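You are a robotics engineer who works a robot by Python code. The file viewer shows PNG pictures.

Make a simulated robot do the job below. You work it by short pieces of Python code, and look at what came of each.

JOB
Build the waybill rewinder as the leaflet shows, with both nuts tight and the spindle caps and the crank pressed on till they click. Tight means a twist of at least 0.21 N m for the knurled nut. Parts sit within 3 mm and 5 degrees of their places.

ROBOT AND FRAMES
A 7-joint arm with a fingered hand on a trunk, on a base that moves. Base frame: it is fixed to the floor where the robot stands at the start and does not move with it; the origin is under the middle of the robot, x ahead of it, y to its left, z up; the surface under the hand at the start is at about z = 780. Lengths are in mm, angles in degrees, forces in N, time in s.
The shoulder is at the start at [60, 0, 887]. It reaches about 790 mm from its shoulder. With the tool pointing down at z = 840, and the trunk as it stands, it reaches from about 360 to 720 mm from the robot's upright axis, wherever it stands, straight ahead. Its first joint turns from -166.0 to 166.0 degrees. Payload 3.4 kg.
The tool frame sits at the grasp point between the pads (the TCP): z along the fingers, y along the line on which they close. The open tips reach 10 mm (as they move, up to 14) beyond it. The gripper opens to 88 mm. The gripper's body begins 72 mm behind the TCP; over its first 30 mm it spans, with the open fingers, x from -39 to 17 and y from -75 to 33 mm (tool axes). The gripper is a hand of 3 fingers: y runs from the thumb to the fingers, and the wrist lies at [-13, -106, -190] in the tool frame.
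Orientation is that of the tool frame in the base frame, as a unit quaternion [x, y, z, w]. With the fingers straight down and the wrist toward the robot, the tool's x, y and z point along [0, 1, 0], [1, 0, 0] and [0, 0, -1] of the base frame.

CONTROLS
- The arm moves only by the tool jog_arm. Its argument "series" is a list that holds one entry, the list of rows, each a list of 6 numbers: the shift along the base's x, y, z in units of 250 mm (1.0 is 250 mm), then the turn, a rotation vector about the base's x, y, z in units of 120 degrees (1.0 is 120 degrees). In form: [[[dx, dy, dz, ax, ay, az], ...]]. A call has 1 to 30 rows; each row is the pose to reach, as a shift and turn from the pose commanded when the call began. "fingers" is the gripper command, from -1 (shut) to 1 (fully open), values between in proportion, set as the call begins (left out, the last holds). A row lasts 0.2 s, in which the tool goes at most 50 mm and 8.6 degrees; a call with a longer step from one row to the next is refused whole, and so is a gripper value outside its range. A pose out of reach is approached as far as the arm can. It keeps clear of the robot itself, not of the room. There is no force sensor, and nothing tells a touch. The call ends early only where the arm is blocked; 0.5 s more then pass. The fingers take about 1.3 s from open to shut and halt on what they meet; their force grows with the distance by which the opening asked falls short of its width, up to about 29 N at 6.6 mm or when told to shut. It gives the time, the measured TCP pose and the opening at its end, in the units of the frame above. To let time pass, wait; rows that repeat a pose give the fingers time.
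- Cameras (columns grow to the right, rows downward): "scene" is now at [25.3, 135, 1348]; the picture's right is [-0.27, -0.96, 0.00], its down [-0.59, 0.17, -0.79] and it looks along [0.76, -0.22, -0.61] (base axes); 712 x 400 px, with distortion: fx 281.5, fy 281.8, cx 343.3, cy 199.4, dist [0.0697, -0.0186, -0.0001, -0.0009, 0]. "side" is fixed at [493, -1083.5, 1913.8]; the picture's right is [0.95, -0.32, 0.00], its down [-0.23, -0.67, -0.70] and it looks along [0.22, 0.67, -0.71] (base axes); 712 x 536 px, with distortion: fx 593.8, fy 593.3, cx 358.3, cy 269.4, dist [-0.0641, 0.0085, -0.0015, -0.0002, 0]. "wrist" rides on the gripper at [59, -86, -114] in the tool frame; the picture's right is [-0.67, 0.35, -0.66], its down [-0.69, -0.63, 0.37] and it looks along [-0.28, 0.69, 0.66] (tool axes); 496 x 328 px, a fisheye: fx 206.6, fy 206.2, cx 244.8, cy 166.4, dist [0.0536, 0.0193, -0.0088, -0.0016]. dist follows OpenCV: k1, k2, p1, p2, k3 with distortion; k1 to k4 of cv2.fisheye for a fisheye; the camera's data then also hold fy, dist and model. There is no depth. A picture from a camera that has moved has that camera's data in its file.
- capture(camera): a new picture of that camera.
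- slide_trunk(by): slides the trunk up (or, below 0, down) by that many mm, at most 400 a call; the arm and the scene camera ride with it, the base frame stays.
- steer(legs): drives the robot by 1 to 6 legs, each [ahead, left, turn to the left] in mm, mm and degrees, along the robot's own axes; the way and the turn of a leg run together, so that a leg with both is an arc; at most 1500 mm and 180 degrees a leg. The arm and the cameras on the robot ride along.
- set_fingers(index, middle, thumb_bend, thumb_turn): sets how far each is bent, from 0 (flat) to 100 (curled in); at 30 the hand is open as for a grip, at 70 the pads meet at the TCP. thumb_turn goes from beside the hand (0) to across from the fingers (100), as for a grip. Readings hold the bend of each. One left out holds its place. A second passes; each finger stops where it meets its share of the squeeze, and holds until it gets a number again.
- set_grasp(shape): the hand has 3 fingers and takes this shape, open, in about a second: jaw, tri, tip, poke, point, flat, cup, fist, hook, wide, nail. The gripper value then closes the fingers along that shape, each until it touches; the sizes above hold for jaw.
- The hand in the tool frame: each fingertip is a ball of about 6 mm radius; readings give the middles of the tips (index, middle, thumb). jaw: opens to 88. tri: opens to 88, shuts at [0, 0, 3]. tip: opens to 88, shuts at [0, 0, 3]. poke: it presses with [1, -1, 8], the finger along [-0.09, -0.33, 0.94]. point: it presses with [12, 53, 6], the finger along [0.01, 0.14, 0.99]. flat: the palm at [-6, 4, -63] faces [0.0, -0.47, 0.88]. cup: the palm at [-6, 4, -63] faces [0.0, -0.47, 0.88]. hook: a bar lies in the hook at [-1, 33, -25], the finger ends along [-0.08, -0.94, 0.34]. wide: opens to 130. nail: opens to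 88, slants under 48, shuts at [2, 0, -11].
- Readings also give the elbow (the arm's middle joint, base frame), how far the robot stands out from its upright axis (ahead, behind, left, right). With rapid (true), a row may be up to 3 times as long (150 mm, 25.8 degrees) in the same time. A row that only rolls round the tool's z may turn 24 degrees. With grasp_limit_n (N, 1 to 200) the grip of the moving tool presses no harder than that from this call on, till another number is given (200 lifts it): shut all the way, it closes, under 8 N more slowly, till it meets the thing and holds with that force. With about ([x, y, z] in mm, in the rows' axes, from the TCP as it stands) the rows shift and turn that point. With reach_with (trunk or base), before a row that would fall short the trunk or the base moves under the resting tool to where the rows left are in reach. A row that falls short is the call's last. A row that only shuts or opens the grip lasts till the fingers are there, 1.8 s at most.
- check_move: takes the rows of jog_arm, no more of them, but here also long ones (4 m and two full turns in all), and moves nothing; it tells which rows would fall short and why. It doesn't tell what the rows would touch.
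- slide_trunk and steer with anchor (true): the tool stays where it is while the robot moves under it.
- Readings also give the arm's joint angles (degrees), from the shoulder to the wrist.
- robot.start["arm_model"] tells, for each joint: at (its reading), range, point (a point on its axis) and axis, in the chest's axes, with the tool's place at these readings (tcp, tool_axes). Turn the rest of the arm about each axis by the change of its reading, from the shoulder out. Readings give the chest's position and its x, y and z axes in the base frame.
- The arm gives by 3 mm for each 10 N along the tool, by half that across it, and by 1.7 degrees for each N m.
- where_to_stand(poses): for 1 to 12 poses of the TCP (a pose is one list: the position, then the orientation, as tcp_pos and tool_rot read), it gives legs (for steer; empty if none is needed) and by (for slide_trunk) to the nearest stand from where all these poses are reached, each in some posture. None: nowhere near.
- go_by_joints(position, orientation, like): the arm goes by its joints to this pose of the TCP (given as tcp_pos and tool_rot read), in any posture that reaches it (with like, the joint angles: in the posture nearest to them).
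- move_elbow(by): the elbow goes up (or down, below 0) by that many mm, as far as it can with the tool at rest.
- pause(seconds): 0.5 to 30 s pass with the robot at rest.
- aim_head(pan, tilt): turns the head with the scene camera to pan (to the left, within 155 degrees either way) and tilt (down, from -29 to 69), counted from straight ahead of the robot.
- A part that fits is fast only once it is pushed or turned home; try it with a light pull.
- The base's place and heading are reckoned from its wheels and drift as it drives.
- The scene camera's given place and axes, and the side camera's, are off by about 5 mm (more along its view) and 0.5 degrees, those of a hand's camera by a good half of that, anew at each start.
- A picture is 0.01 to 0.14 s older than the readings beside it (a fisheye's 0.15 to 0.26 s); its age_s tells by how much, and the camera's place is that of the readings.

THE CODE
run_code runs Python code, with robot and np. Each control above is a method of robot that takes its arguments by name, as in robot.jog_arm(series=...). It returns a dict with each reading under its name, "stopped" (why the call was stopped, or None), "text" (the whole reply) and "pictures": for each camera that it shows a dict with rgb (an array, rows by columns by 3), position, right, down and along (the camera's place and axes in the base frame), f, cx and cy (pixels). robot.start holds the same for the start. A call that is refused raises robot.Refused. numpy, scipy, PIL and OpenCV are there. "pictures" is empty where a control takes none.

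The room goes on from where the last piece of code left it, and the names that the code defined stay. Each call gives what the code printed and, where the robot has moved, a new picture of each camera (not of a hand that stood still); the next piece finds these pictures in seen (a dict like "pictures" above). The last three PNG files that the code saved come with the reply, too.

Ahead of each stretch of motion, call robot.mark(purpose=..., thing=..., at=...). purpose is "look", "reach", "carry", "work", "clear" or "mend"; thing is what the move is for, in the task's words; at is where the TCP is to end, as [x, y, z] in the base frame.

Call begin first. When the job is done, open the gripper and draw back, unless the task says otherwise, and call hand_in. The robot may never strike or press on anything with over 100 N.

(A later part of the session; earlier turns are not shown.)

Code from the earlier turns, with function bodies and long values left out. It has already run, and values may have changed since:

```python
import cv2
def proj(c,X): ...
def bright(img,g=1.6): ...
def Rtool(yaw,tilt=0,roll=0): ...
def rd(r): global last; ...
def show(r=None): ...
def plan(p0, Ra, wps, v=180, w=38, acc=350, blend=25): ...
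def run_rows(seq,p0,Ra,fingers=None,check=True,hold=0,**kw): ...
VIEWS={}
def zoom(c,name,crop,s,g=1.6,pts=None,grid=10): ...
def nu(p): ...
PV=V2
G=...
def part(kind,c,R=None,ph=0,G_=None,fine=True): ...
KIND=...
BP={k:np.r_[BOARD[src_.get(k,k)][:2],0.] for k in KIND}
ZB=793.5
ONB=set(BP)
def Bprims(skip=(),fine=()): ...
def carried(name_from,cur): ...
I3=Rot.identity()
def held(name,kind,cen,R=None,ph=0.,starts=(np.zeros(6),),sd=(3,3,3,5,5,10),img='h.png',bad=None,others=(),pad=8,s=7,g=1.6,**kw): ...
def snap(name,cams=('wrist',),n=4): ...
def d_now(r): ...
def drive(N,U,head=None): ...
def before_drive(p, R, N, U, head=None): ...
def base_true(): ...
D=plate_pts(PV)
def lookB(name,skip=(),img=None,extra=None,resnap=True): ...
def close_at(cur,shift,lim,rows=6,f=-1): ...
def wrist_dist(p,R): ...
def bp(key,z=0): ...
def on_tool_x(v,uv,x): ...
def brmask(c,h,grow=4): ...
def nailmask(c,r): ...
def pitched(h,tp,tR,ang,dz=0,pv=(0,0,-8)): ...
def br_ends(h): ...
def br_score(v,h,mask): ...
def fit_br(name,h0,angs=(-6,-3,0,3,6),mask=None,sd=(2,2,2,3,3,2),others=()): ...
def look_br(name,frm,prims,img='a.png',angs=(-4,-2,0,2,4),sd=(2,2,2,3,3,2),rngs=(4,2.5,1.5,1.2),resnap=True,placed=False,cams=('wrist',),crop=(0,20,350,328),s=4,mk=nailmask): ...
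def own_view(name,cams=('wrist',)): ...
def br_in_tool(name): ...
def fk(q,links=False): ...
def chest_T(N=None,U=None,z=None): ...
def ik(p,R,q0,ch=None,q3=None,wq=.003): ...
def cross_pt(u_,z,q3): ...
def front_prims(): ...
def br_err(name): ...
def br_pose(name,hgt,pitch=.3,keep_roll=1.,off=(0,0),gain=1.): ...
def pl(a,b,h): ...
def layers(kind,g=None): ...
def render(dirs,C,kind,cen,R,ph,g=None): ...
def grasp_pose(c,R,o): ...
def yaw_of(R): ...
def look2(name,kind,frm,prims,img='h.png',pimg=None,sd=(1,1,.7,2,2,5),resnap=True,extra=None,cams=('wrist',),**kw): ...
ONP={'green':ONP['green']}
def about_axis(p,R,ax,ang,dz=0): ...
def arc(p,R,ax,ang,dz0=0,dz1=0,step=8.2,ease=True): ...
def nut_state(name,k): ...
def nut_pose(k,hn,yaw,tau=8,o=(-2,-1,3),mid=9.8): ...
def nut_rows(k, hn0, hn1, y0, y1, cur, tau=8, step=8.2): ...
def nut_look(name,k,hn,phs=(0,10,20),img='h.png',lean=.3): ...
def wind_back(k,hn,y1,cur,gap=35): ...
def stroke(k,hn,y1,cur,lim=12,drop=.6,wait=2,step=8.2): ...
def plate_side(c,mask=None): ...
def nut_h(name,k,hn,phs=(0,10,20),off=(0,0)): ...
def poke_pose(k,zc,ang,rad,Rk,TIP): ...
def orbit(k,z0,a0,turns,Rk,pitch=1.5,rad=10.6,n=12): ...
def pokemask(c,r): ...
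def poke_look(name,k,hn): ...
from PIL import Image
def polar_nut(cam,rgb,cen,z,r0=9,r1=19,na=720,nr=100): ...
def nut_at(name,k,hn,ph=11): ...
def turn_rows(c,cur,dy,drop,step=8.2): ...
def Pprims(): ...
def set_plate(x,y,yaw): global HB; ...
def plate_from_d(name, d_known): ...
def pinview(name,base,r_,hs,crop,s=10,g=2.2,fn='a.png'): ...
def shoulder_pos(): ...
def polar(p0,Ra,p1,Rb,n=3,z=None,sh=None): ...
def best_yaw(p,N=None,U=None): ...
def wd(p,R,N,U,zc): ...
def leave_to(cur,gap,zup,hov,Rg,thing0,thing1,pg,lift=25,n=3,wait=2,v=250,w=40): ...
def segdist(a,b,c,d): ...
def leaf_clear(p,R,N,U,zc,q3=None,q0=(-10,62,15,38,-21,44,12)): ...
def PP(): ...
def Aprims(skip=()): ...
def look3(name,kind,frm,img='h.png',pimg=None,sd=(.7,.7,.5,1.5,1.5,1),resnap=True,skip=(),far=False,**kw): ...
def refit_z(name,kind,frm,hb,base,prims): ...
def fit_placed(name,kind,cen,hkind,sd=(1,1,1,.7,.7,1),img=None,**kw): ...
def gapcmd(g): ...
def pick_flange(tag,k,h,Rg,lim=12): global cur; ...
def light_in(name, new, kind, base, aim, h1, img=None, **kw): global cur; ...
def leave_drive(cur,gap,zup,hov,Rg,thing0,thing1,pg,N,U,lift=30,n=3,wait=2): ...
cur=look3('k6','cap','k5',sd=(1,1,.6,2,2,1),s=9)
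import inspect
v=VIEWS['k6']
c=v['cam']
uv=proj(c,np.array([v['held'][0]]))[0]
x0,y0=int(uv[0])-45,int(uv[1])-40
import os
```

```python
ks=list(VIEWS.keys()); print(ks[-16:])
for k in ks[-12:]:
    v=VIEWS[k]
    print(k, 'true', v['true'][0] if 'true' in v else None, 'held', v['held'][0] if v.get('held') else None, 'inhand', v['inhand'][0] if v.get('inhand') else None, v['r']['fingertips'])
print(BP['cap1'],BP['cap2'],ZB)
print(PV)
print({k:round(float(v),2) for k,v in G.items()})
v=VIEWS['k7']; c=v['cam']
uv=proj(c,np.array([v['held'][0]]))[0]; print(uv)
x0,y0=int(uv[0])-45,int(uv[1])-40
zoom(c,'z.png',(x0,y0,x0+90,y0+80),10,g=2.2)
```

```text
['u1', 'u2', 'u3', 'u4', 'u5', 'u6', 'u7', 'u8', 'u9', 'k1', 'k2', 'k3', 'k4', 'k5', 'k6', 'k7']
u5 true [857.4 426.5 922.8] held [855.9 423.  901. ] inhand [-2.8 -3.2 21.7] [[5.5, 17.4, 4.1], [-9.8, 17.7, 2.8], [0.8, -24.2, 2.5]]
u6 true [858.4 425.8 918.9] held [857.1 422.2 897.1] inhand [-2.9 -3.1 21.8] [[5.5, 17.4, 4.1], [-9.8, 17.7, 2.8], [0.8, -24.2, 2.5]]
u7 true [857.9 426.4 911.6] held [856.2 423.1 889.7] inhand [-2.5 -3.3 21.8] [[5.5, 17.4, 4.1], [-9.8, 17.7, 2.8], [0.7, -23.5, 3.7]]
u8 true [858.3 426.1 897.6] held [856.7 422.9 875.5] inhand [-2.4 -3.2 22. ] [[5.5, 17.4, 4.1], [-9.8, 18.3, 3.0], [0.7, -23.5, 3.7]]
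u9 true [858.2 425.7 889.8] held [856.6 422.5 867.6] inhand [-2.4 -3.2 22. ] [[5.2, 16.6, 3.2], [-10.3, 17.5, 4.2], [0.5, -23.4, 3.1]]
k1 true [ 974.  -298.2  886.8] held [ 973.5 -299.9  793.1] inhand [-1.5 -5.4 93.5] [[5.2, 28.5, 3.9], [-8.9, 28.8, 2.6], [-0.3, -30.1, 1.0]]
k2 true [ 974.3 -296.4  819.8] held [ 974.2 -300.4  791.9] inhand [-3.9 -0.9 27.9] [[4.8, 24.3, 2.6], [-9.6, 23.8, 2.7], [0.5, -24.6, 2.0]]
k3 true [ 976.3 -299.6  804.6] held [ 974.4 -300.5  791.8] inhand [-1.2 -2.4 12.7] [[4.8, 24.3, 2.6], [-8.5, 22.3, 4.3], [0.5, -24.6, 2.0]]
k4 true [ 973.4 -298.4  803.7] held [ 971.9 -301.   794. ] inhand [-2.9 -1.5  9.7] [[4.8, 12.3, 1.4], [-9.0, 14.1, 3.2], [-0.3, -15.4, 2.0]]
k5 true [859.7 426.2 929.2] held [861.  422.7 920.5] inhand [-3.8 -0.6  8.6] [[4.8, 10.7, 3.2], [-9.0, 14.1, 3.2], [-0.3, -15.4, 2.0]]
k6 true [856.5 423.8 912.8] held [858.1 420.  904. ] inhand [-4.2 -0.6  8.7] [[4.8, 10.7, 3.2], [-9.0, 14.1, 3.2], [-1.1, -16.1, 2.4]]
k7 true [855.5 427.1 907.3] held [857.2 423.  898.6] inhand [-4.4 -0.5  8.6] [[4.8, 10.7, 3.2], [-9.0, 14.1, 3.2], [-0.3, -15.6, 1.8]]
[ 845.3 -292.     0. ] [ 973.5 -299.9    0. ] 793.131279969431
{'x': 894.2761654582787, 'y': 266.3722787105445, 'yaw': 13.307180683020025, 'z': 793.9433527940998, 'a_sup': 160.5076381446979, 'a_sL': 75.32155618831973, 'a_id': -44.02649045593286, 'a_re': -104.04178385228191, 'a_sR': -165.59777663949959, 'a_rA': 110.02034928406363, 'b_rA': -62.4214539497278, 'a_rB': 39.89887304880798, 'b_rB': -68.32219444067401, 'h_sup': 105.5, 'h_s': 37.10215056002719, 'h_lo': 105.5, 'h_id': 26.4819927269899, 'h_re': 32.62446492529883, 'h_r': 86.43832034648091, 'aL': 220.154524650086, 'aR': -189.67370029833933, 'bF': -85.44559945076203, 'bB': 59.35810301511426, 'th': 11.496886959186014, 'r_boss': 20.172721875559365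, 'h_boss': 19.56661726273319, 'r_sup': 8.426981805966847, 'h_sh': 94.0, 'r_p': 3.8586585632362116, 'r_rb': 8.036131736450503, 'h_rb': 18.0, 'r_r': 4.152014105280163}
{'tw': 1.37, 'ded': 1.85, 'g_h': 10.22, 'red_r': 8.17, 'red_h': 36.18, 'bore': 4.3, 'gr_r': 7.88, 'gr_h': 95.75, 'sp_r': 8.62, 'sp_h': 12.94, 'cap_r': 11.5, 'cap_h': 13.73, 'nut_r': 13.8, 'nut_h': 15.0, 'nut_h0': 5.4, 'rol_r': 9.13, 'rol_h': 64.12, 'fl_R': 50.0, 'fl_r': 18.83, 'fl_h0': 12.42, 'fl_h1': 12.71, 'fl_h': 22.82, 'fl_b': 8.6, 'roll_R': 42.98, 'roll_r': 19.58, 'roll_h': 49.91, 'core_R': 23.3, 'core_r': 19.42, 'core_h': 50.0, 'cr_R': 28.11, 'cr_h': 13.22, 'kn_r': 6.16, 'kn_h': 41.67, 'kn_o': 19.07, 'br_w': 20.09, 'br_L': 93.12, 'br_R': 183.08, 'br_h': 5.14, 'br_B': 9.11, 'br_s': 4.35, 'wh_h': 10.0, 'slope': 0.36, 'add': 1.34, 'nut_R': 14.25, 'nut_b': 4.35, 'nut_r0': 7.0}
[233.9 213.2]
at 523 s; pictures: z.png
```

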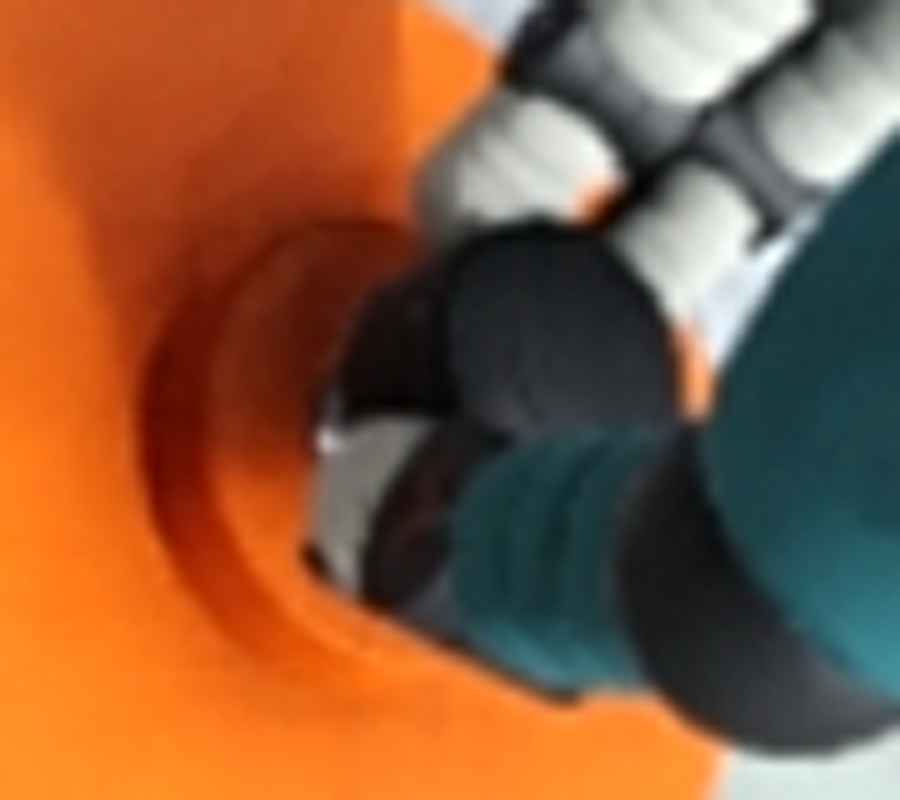

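```python
print(np.array(VIEWS['k7']['r']['tcp_pos'])-np.array(VIEWS['k6']['r']['tcp_pos']))
p0=np.array(last['tcp_pos'])
seq=[(cur[0]+np.array([1.4,-.9,-.5])*x,cur[1]) for x in (.35,.7,1)]
r=run_rows(seq,*cur,hold=1); print(np.array(r['tcp_pos'])-p0)
cur=look3('k8','cap','k7',img='h.png',s=9); print(VIEWS['k8']['held'][0]-D['sup_b'],last['fingertips'])
```

```text
[-2.5  3.3 -5.7]
[-0.6 -1.2 -0.7]
k8 d [12.0, -19.5, -0.26, -0.16, 0.03, -0.94] sd [0.1, 0.09, 0.16, 0.06, 0.06, 0.05] n 398 rms 0.35 true [856.28, 426.79, 905.37]
k8 cap cost 222 c [857.75, 422.97, 896.69] lean [-0.49, 0.59] ph 0.0 | in tool [-4.18, -0.63, 8.61] axis [1.32, 2.56] sd [0.39, 0.13, 0.36, 0.88, 0.91, 0.0]
[  0.4   0.4 102.7] [[4.8, 10.7, 3.2], [-9.0, 14.1, 3.2], [0.6, -15.3, 2.5]]
at 525 s; pictures: scene, wrist, side, h.png
```

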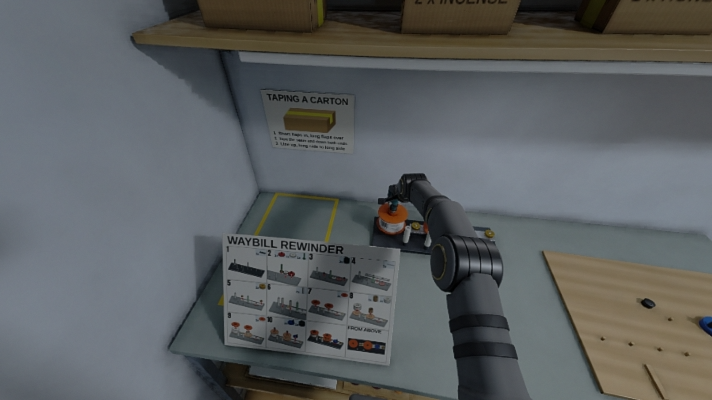

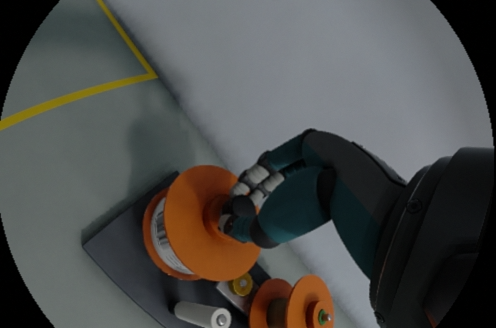

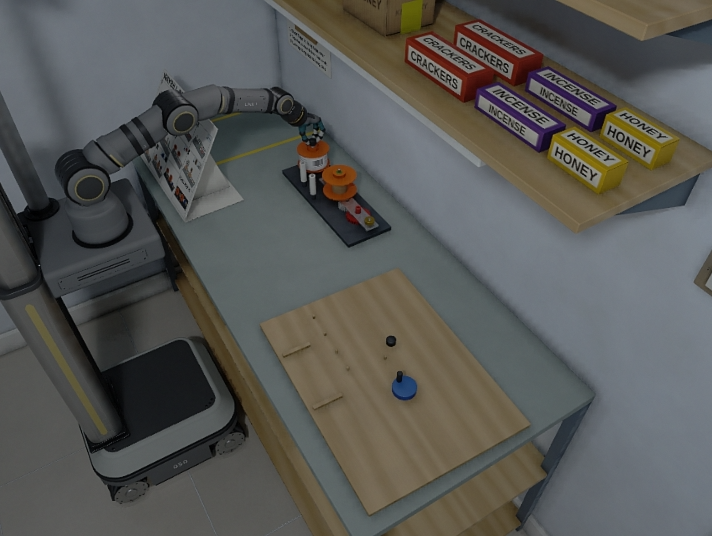

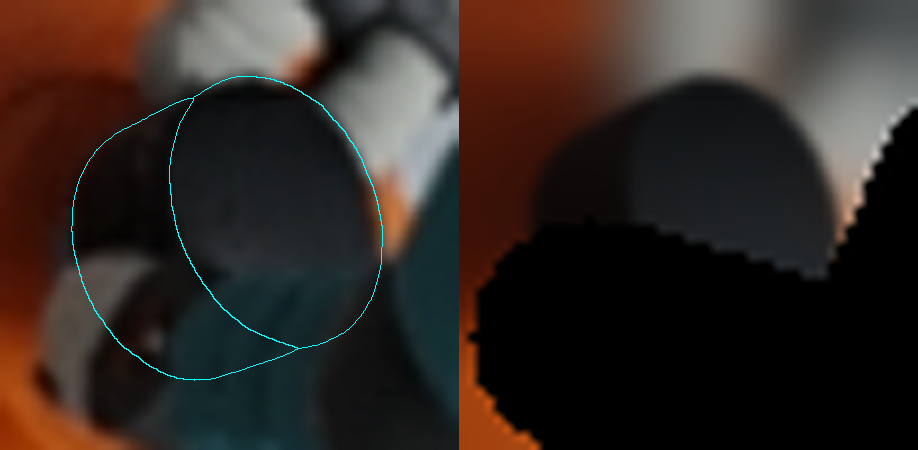

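```python
robot.mark(purpose='work',thing='first spindle cap',at=[float(x) for x in cur[0]+[0,0,-6.5]])
p0=np.array(last['tcp_pos']); c0=cur
seq=[(cur[0]+np.array([-.3,-.2,-8.2])*x,cur[1]) for x in (.2,.5,.8,1)]
r=run_rows(seq,*cur,hold=1); print(np.array(r['tcp_pos'])-p0)
cur=look3('k9','cap','k8',img='h.png',s=9); print(VIEWS['k9']['held'][0]-D['sup_b'],'short',cur[0]-seq[-1][0],last['fingertips'])
v=VIEWS['k9']; c=v['cam']
uv=proj(c,np.array([v['held'][0]]))[0]; x0,y0=int(uv[0])-45,int(uv[1])-40
_=zoom(c,'z.png',(x0,y0,x0+90,y0+80),10,g=2.2)
```

```text
[ 0.7  0.3 -4.4]
k9 d [12.32, -21.47, -1.24, -0.17, 0.01, -1.09] sd [0.1, 0.09, 0.16, 0.06, 0.06, 0.05] n 387 rms 0.36 true [856.38, 426.46, 900.1]
k9 cap cost 208 c [858.33, 423.04, 891.7] lean [-0.61, 0.32] ph 0.0 | in tool [-4.02, -0.03, 8.36] axis [1.2, 2.5] sd [0.33, 0.12, 0.26, 0.82, 0.84, 0.0]
[ 1.   0.5 97.8] short [ 0.4 -0.1  2.9] [[4.8, 10.7, 3.2], [-9.0, 14.1, 3.2], [-0.4, -14.4, 2.4]]
at 526 s; pictures: scene, wrist, side, h.png, z.png
```

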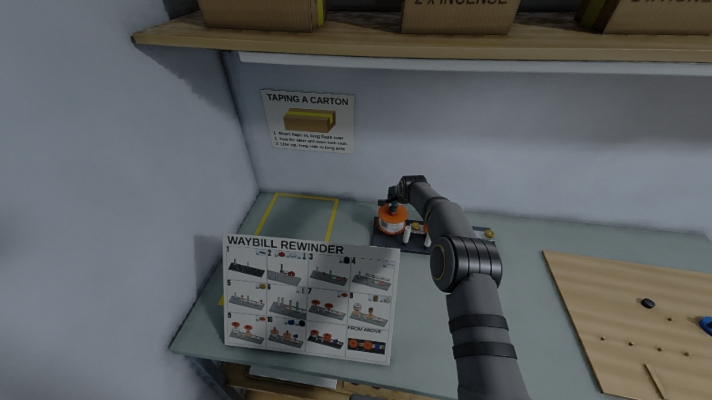

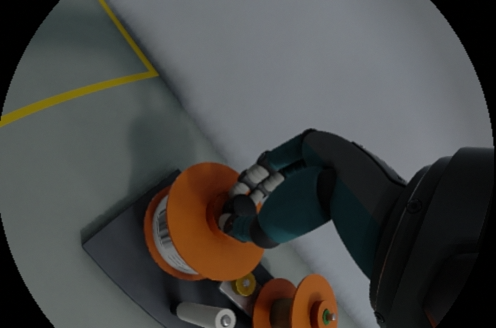

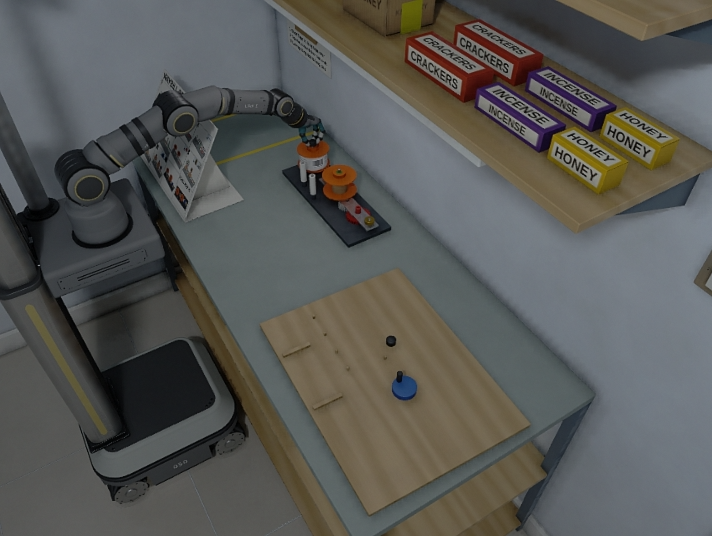

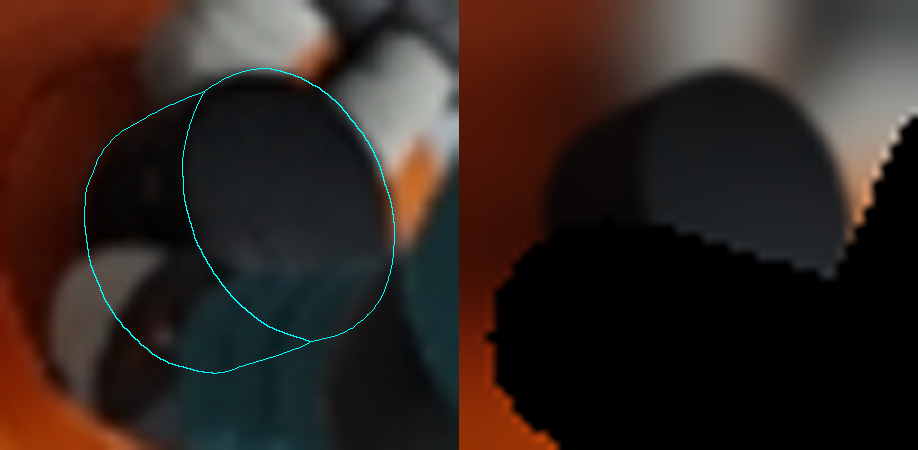

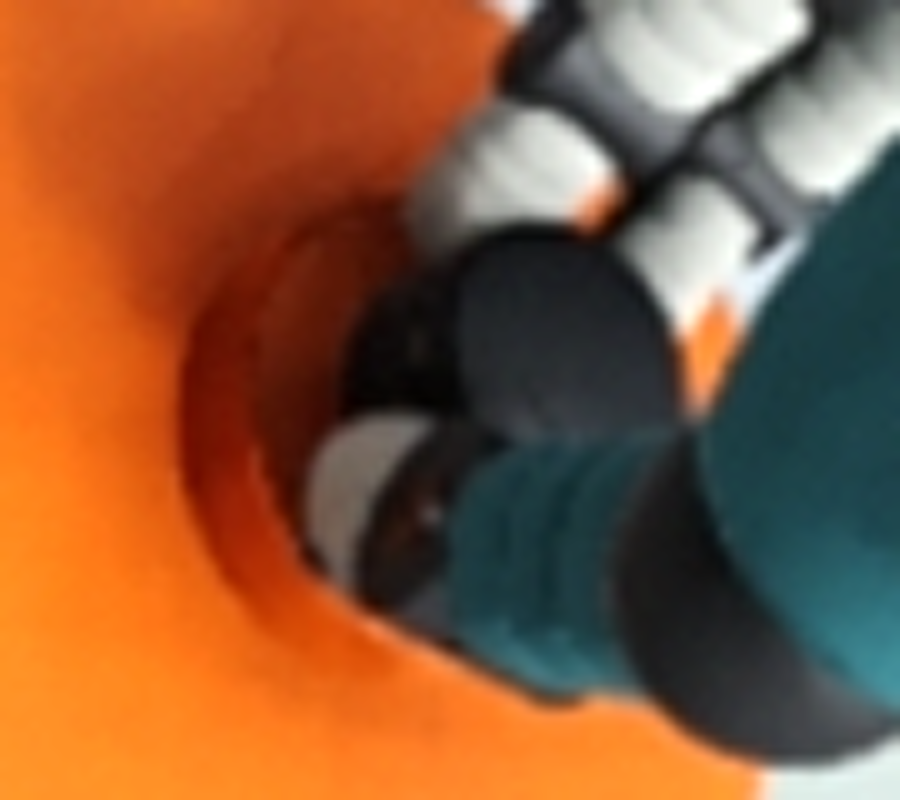

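```python
cmd=seq[-1]
pg=grasp_pose(D['sup_b']+[0,0,107.7],cur[1],[-2.8,-1.0,2.9]); print(pg,cur[0],cmd[0])
a=np.r_[cmd[0][:2],cur[0][2]-.5]
seq=[(a,cur[1]),(a,cur[1]),(a+(pg-a)*.6,cur[1]),(pg,cur[1])]
r=run_rows(seq,*cmd,fingers=gapcmd(28),hold=1); show(r)
cur=look3('k10','cap','k9',img='h.png',s=9,sd=(1.5,1.5,3,1.5,1.5,1)) if 0 else None
snap('k10'); v=VIEWS['k10']; d0=d_now(v['r'])
cur=look3('k10',None,None,resnap=False)
h=fit_placed('k10','cap',D['sup_b']+[0,0,98.5],None,sd=(.25,.25,2,.5,.5,1),img='h.png',s=9)
print(h[0]-D['sup_b'] if h else None, 'off',cur[0]-pg)
```

```text
[857.  425.4 904.6] [856.4 426.5 900.1] [856.  426.6 897.2]
t 527.3 tcp [844.1, 444.5, 904.1] rot [0.537, 0.843, 0.024, 0.008] gap 29.1 bend [58.0, 58.0, 57.0, 100.0] 
  q [-3.8, 65.5, 9.9, 47.0, -8.9, 28.2, 0.1] base [177.1, 163.8, 13.7] chest [178.3, 162.7, 1095.7] stopped None
k10 d [12.27, -18.7, -1.88, -0.03, 0.12, -0.96] sd [0.1, 0.09, 0.16, 0.06, 0.06, 0.05] n 397 rms 0.36 true [856.84, 425.42, 904.16]
k10 cap cost 219 c [857.26, 422.53, 892.66] lean [0.11, -0.0] ph 0.0 | in tool [-2.94, -1.35, 11.42] axis [0.55, 2.9] sd [0.23, 0.12, 0.24, 0.46, 0.44, 0.0]
[-0.1 -0.  98.7] off [-0.1 -0.  -0.5]
at 527 s; pictures: scene, wrist, side, h.png
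```

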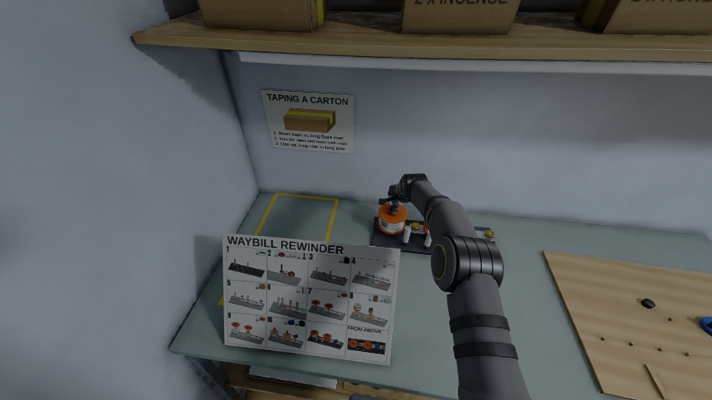

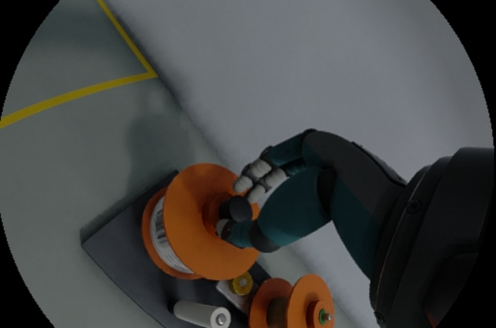

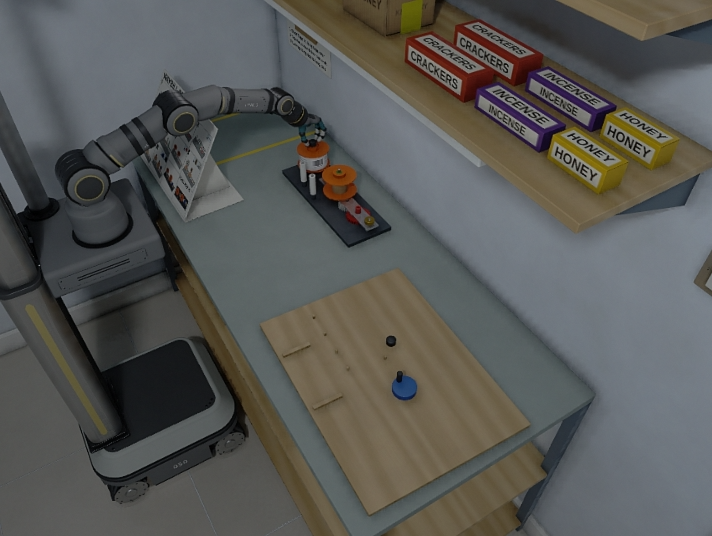

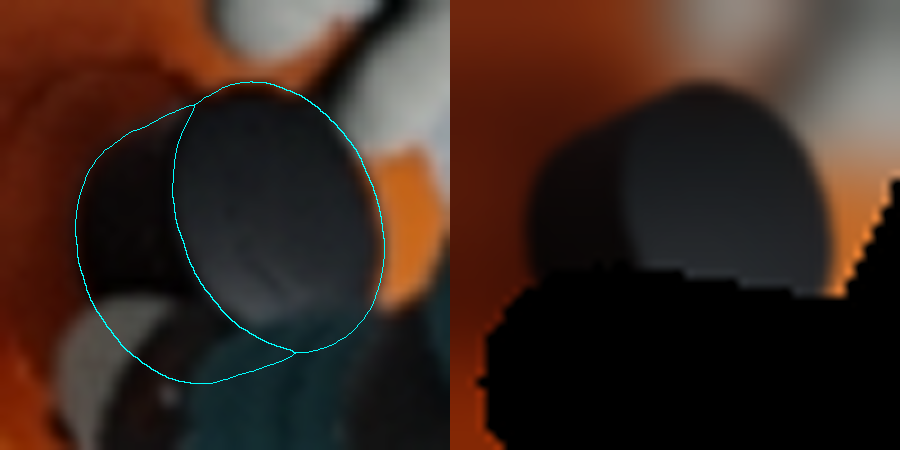

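```python
r=close_at(cur,[0,0,0],200,rows=4)
cg=look3('k11',None,None)
h=fit_placed('k11','cap',D['sup_b']+[0,0,98.5],None,sd=(.25,.25,2,.5,.5,1),s=9); print(h[0]-D['sup_b'],cg[0]-cur[0])
c0=(pg,cur[1])
seq=[(pg+[0,0,-z],cur[1]) for z in (2.5,5.5,8.5,11,12)]
r=run_rows(seq,*c0,hold=1); show(r)
cur=look3('k12',None,None)
h=fit_placed('k12','cap',D['sup_b']+[0,0,97.5],None,sd=(.25,.25,2,.5,.5,1),img='h.png',s=9); print(h[0]-D['sup_b'],'short',cur[0]-seq[-1][0],last['fingertips'])
cmd=seq[-1]
```

```text
t 528.7 gap 13.5 tips [[5.8, 10.2, 3.3], [-9.2, 13.8, 4.5], [1.0, -15.0, 1.7]] None
k11 d [12.54, -18.93, -1.89, -0.05, 0.07, -0.95] sd [0.1, 0.09, 0.15, 0.06, 0.06, 0.05] n 395 rms 0.35 true [856.76, 425.5, 903.9]
k11 cap cost 218 c [857.38, 422.65, 894.17] lean [0.06, -0.1] ph 0.0 | in tool [-2.95, -1.06, 9.66] axis [0.46, 2.81] sd [0.22, 0.1, 0.22, 0.46, 0.45, 0.0]
[  0.    0.1 100.2] [-0.1  0.1 -0.3]
t 530.1 tcp [843.3, 447.2, 900.1] rot [0.537, 0.843, 0.028, 0.01] gap 12.0 bend [69.0, 64.0, 62.0, 100.0] 
  q [-4.0, 66.4, 9.8, 46.7, -8.9, 27.5, 0.1] base [177.0, 163.8, 13.7] chest [174.5, 165.2, 1096.4] stopped None
k12 d [13.51, -21.03, -1.05, -0.03, 0.01, -0.99] sd [0.1, 0.09, 0.15, 0.06, 0.06, 0.05] n 391 rms 0.35 true [855.61, 426.34, 899.31]
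k12 cap cost 251 c [857.27, 422.6, 891.06] lean [0.08, -0.09] ph 0.0 | in tool [-4.18, -0.47, 8.2] axis [0.53, 3.24] sd [0.23, 0.09, 0.24, 0.41, 0.46, 0.0]
[-0.1  0.  97.1] short [-1.4  0.9  6.7] [[4.0, 8.7, 1.6], [-11.4, 11.9, 3.6], [0.6, -12.9, 2.0]]
at 530 s; pictures: scene, wrist, side, h.png
```

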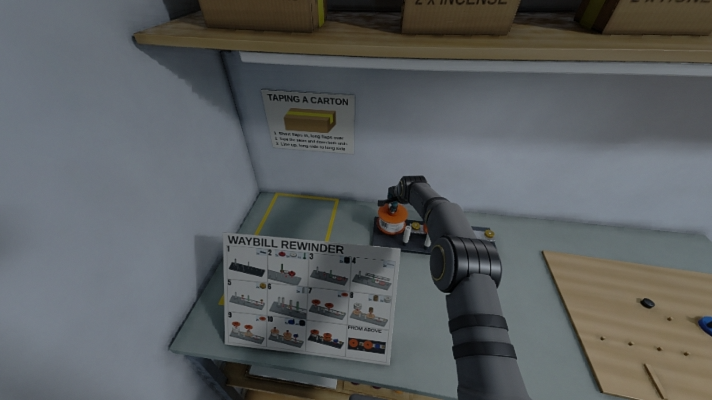

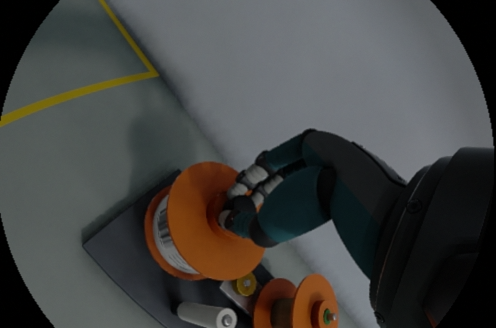

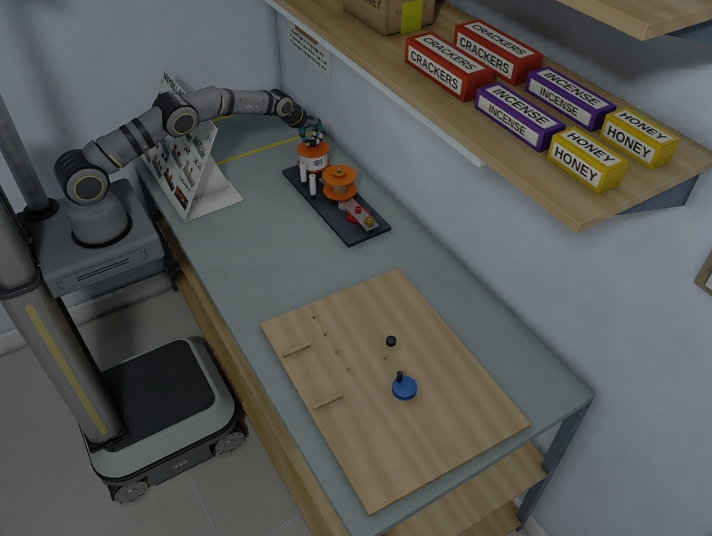

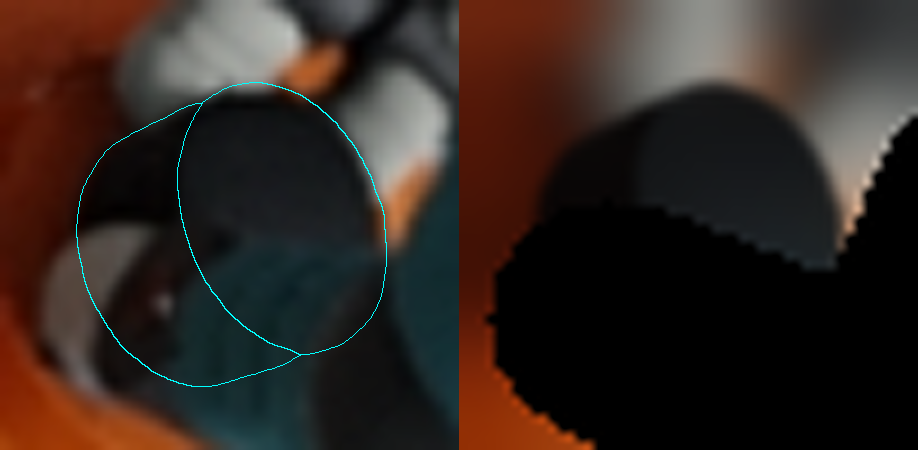

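```python
def ovl(name,kind,cens,half=(32,28),s=9,g=2.6,fn='z.png',ph=0):
    c=VIEWS[name]['cam']; ims=[]
    for cen in cens:
        uv=proj(c,np.array([cens[0]+[0,0,7]]))[0]; x0,y0=int(uv[0])-half[0],int(uv[1])-half[1]
        th=np.linspace(0,2*np.pi,60)
        R_={'cap':G['cap_r'],'crank':G['cr_R']}[kind]; H_={'cap':G['cap_h'],'crank':G['cr_h']}[kind]; ch={'cap':1.5,'crank':1}[kind]
        rg=lambda r,h:proj(c,cen+np.c_[r*np.cos(th),r*np.sin(th),h+0*th])
        ims.append(zoom(c,None,(x0,y0,x0+2*half[0],y0+2*half[1]),s,g,pts=[(rg(R_,0),(0,255,255)),(rg(R_,H_-ch),(0,255,0))]))
    Image.fromarray(np.hstack(ims)).save(fn)
ovl('k12','cap',[D['sup_b']+[0,0,96.5],D['sup_b']+[0,0,98.7]])
ovl('k10','cap',[D['sup_b']+[0,0,96.5],D['sup_b']+[0,0,98.7]],fn='z2.png')
```

```text
at 530 s; pictures: z.png, z2.png
```

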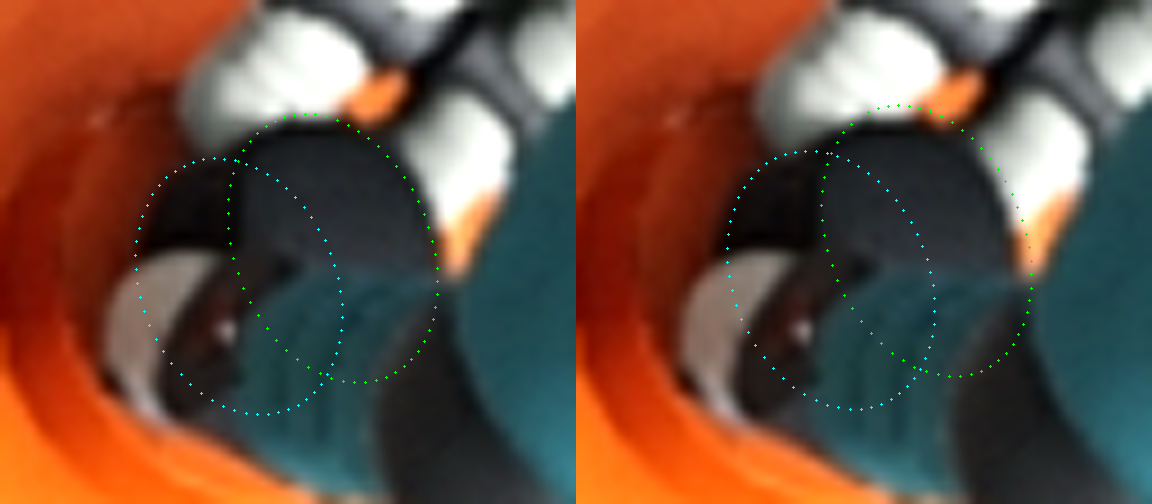

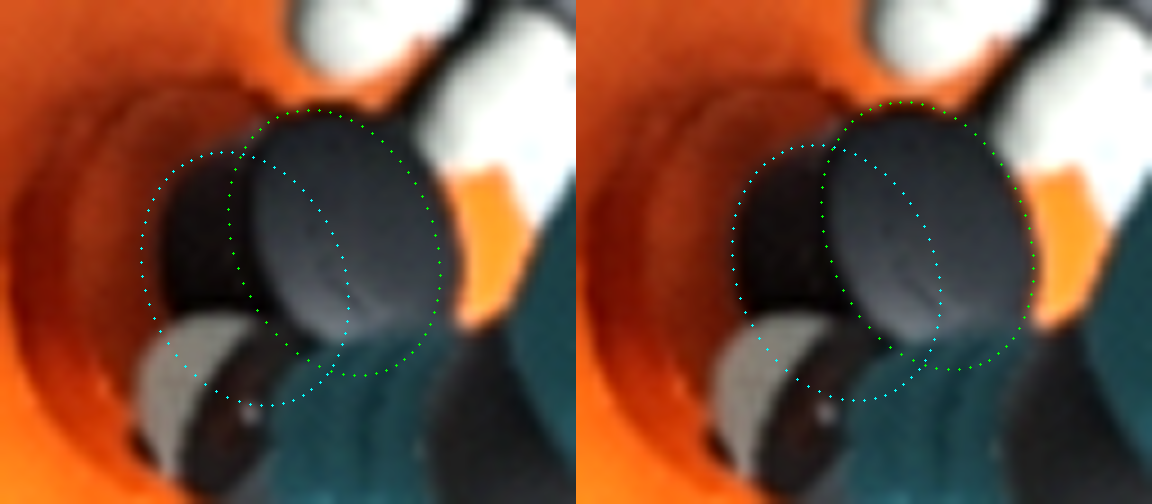

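```python
tp=np.r_[pg[:2],903.4]
seq=[(cmd[0]+(tp-cmd[0])*x,cmd[1]) for x in (.4,.8,1)]
r=run_rows(seq,*cmd,hold=1); show(r); cmd=seq[-1]
cur=look3('k13',None,None)
h=fit_placed('k13','cap',D['sup_b']+[0,0,97.5],None,sd=(.25,.25,2,.5,.5,1),s=9); print(h[0]-D['sup_b'],'short',cur[0]-seq[-1][0],last['fingertips'])
ovl('k13','cap',[D['sup_b']+[0,0,96.5],D['sup_b']+[0,0,98.7]])
```

```text
t 531.0 tcp [843.4, 446.9, 900.5] rot [0.537, 0.844, 0.022, 0.007] gap 11.2 bend [70.0, 65.0, 62.0, 100.0] 
  q [-4.0, 66.0, 9.8, 46.8, -8.9, 28.1, 0.1] base [177.1, 163.8, 13.7] chest [176.7, 163.6, 1096.0] stopped None
k13 d [12.34, -20.23, -1.73, -0.16, -0.0, -0.92] sd [0.1, 0.09, 0.16, 0.06, 0.06, 0.05] n 390 rms 0.33 true [855.62, 427.41, 899.87]
k13 cap cost 222 c [857.23, 422.9, 891.35] lean [0.06, -0.09] ph 0.0 | in tool [-4.87, -0.76, 8.44] axis [0.52, 2.64] sd [0.23, 0.1, 0.26, 0.46, 0.48, 0.0]
[-0.1  0.3 97.4] short [-1.4  2.  -3.5] [[5.8, 8.4, 1.2], [-12.3, 12.5, 3.5], [0.6, -12.9, 2.0]]
at 531 s; pictures: scene, wrist, side, z.png
```

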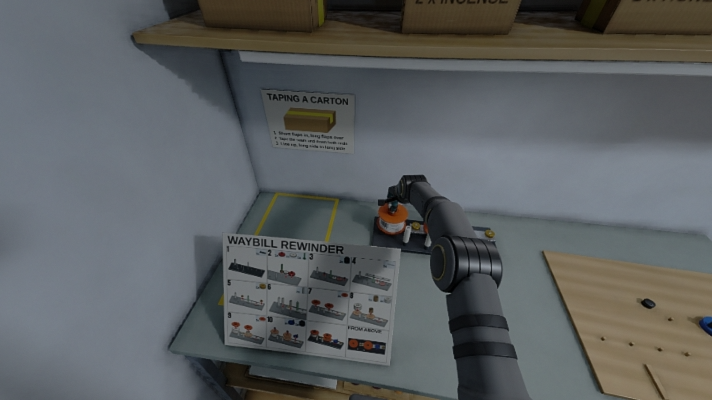

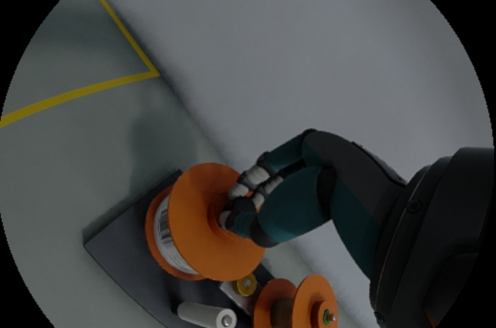

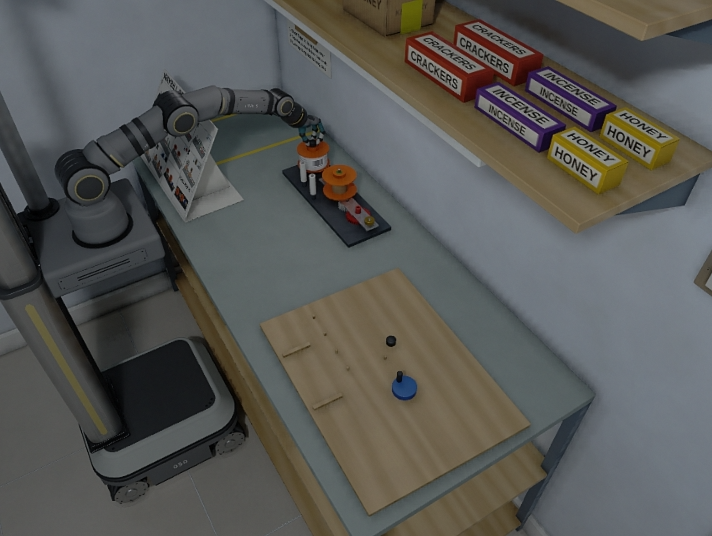

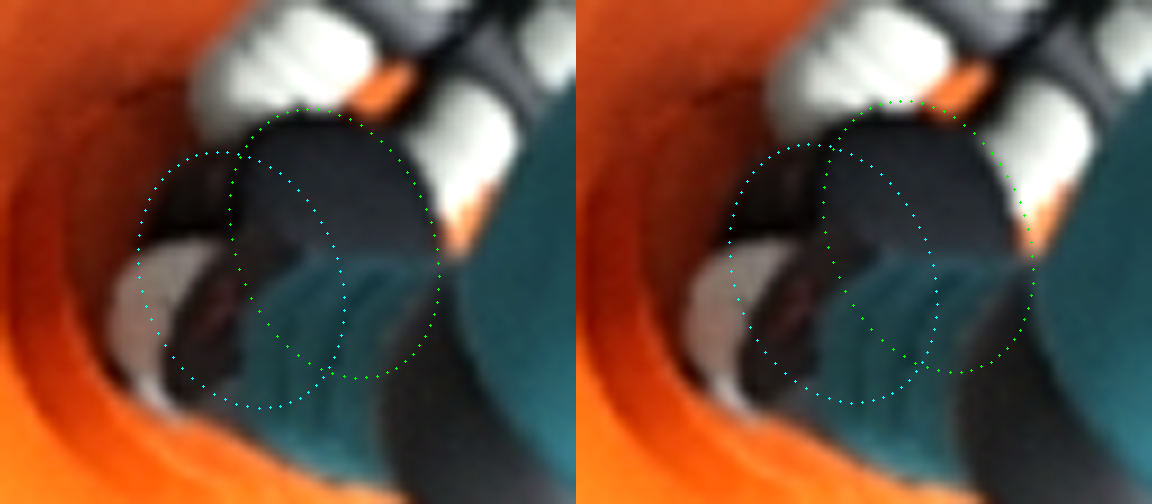

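```python
robot.mark(purpose='clear',thing='first spindle cap',at=[float(x) for x in cur[0]+[0,0,28]])
a=np.r_[cur[0][:2]+[.7,-1],cur[0][2]+.5]
seq=[(a,cmd[1])]*2+[(a+[0,0,z],cmd[1]) for z in (4,12,22,28)]
r=run_rows(seq,*cmd,fingers=gapcmd(35),grasp_limit_n=16); show(r); cmd=seq[-1]
cur=look3('k14',None,None)
h=fit_placed('k14','cap',D['sup_b']+[0,0,97.5],None,sd=(.25,.25,2,.5,.5,1),s=9,img='h.png'); print(h[0]-D['sup_b'],'short',cur[0]-seq[-1][0],last['fingertips'])
ovl('k14','cap',[D['sup_b']+[0,0,96.5],D['sup_b']+[0,0,98.7]])
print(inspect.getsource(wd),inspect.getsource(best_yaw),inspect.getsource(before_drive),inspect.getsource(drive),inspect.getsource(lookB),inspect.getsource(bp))
```

```text
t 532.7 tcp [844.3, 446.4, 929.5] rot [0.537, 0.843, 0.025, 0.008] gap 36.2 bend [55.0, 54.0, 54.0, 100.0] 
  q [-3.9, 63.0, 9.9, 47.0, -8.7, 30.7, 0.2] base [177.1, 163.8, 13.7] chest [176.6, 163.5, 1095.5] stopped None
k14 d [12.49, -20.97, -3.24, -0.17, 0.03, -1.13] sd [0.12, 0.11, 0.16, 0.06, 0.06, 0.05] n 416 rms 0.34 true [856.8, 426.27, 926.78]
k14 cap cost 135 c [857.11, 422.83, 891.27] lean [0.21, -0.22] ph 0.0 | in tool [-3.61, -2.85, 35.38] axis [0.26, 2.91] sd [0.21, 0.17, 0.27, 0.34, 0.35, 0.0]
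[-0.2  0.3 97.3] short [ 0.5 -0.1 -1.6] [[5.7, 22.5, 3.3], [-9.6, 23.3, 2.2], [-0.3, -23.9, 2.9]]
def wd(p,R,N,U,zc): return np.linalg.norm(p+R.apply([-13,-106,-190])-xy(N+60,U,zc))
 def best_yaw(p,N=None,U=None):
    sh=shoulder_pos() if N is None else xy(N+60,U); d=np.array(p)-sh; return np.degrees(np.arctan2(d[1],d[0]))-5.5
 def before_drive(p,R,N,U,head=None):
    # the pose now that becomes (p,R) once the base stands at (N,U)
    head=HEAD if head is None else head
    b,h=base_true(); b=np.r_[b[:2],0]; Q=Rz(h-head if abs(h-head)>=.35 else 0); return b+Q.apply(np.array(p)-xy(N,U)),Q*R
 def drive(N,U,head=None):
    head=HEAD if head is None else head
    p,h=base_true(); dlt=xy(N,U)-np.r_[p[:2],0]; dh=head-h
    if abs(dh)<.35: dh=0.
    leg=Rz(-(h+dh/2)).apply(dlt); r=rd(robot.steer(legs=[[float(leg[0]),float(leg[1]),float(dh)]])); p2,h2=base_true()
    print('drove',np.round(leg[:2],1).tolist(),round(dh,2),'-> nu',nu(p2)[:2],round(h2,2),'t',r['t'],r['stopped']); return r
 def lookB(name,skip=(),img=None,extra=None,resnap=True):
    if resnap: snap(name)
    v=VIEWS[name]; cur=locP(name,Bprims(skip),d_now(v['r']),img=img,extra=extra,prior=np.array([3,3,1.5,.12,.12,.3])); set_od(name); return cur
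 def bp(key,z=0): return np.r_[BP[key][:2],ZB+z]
at 533 s; pictures: scene, wrist, side, h.png, z.png
```

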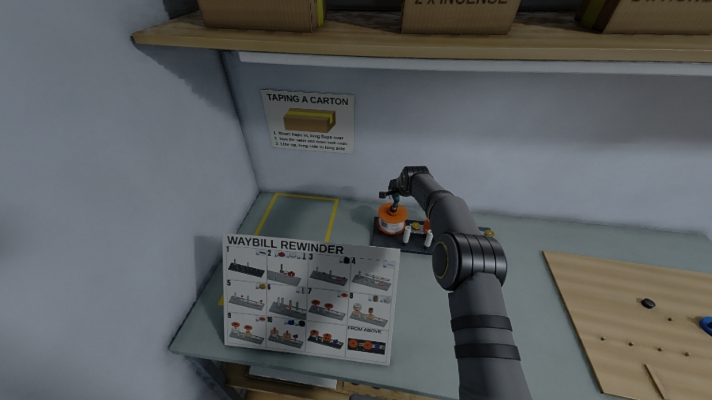

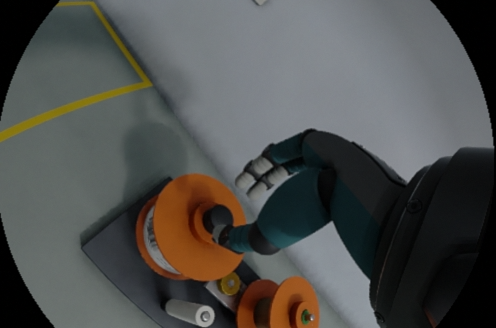

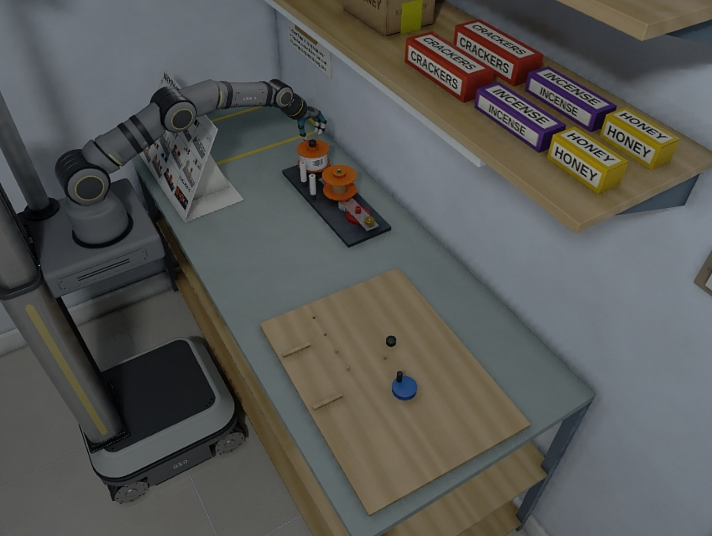

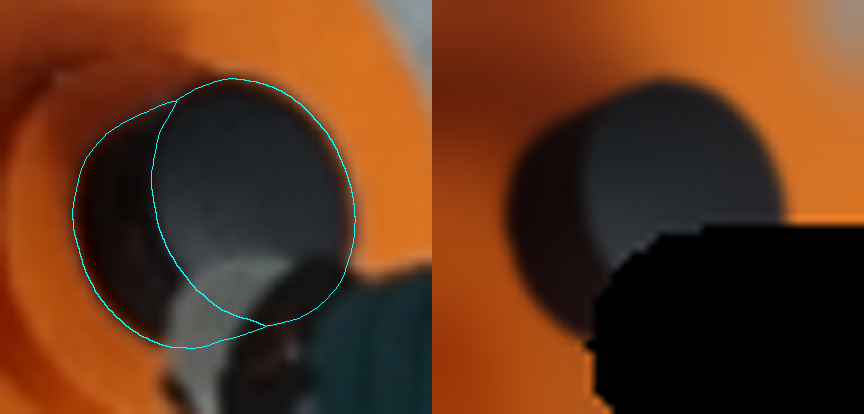

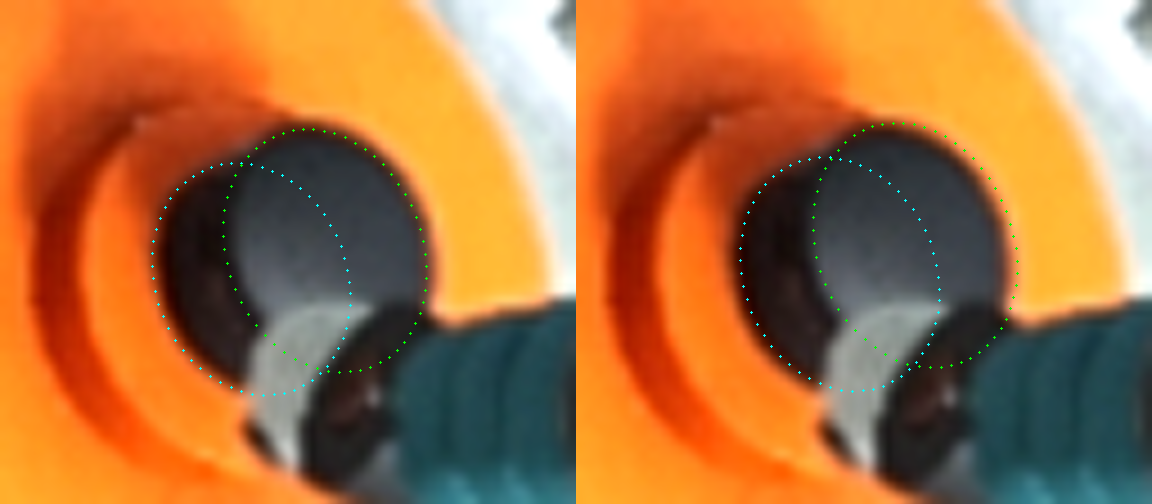

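```python
ONP['cap2']=(D['sup_b']+[0,0,97.3],I3,0.)
print(nu(bp('cap1')),nu(bp('crank')),BP['crank'],base_true(),nu(base_true()[0]))
zc=1096
for U in (-20,-40,-60,-80):
    N=214
    Rg=Rtool(best_yaw(bp('cap1'),N,U),3); pg=grasp_pose(bp('cap1',9.6),Rg,[-2.8,-1.3,2.9])
    Rl=Rtool(best_yaw(D['lo_b'],N,U),3); pl=grasp_pose(D['lo_b']+[0,0,97.3+9.6-7],Rl,[-2.8,-1.3,2.9])
    Rc=Rtool(best_yaw(bp('crank'),N,U),2); pc=grasp_pose(bp('crank',7),Rc,[-2,-1.3,2.9])
    Rr=Rtool(best_yaw(D['re_b'],N,U),2); pr=grasp_pose(D['re_b']+[0,0,26],Rr,[-2,-1.3,2.9])
    print(U,[round(wd(p,R,N,U,zc)) for p,R in((pg,Rg),(pl,Rl),(pc,Rc),(pr,Rr))],yaw_of(Rg),yaw_of(Rl))
for U in (-100,-130,-150,-170):
    Rc=Rtool(best_yaw(bp('crank'),N,U),2); pc=grasp_pose(bp('crank',7),Rc,[-2,-1.3,2.9])
    Rr=Rtool(best_yaw(D['re_b'],N,U),2); pr=grasp_pose(D['re_b']+[0,0,26],Rr,[-2,-1.3,2.9])
    Rl=Rtool(best_yaw(D['lo_b'],N,U),3); pl=grasp_pose(D['lo_b']+[0,0,97.3+9.6-7],Rl,[-2.8,-1.3,2.9])
    print(U,[round(wd(p,R,N,U,zc)) for p,R in((pl,Rl),(pc,Rc),(pr,Rr))],yaw_of(Rc),yaw_of(Rr))
print(wrist_dist(*cur) if 1 else 0, wd(*VIEWS['k12']['true'],212.5,113,1096))
```

```text
[ 760.4 -470.7  793.1] [ 713.1 -595.1  793.1] [ 826.5 -423.8  107.1] (array([183.7, 155.8,  -3.2]), np.float64(12.706429281286844)) [213.5 111.6  -3.2]
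-20 [558, 547, 621, 553] -35.62107966689882 14.422233683249836
-40 [545, 550, 605, 553] -34.32725966820484 16.131938797882945
-60 [532, 554, 590, 553] -32.979547426498 17.825761005617046
-80 [520, 557, 575, 554] -31.57609148197536 19.50100580871657
-100 [562, 560, 556] -41.22928297653468 12.34196374796681
-130 [570, 538, 559] -39.445843136725394 14.92076722279777
-150 [576, 524, 562] -38.18752648652238 16.623298525243502
-170 [582, 511, 565] -36.87058725413458 18.30920601332394
551.8622950269813 550.3120431205147
at 533 s; pictures: none, as the robot has not moved
```

```python
N,U=214,-100
Rg=Rtool(best_yaw(bp('cap1'),N,U),3); pg=grasp_pose(bp('cap1',9.6),Rg,[-2.8,-1.3,2.9]); hov=pg+[0,0,70]
pb,Rb=before_drive(hov,Rg,N,U)
up=cur[0]+[0,0,14]
seq=plan(cur[0],cur[1],[(up,None,170)]+polar(up+[0,0,4],cur[1],pb+[0,0,50],Rb,3)+[(pb,Rb)],v=250,w=40,blend=40)
for p,R in seq: print(nu(p),round(yaw_of(R)))
```

```text
[929.6 227.5 933.4] 24
[929.2 212.8 940.7] 22
[928.3 179.9 940.5] 19
[927.2 134.5 940.3] 15
[923.3  86.2 939.6] 10
[913.6  38.7 938.1] 5
[902.3  -8.4 936.3] 0
[887.  -54.3 934.6] -5
[866.9 -98.4 932.8] -10
[ 845.6 -141.8  929.6] -15
[ 820.7 -181.2  916.9] -20
[ 795.5 -214.5  899. ] -24
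[ 777.2 -238.6  886.1] -28
[ 766.3 -253.1  878.3] -29
[ 762.6 -257.9  875.7] -30
at 533 s; pictures: none, as the robot has not moved
```

```python
robot.mark(purpose='reach',thing='second spindle cap',at=[float(x) for x in pg])
r=run_rows(seq,*cur); show(r)
r=drive(N,U); show(r)
cur=lookB('m1',img='b.png')
print(cur[0],hov,yaw_of(cur[1]),yaw_of(Rg))
```

```text
t 536.2 tcp [788.6, -64.4, 876.4] rot [0.862, 0.506, 0.018, 0.02] gap 35.8 bend [55.0, 54.0, 54.0, 100.0] 
  q [34.1, 51.7, -5.4, 77.8, 0.4, 10.7, 7.0] base [177.1, 163.8, 13.7] chest [177.0, 162.5, 1096.4] stopped None
drove [0.4, -210.7] 0.0 -> nu [213.3 -99.1] 12.81 t 538.0 None
t 538.0 tcp [838.3, -268.0, 876.6] rot [0.862, 0.507, 0.018, 0.021] gap 35.8 bend [55.0, 54.0, 54.0, 100.0] 
  q [34.1, 51.6, -5.4, 77.9, 0.4, 10.7, 7.0] base [226.6, -43.2, 14.0] chest [226.9, -40.5, 1095.1] stopped None
m1 d [-0.34, -19.35, -0.37, -0.12, -0.03, -1.5] sd [0.24, 0.3, 0.35, 0.07, 0.09, 0.1] n 126 rms 0.19 true [838.25, -286.69, 877.45]
[ 838.2 -286.7  877.4] [ 847.7 -290.2  875.7] -30.605974868716853 -30.115151926968394
at 538 s; pictures: scene, wrist, side, b.png
```

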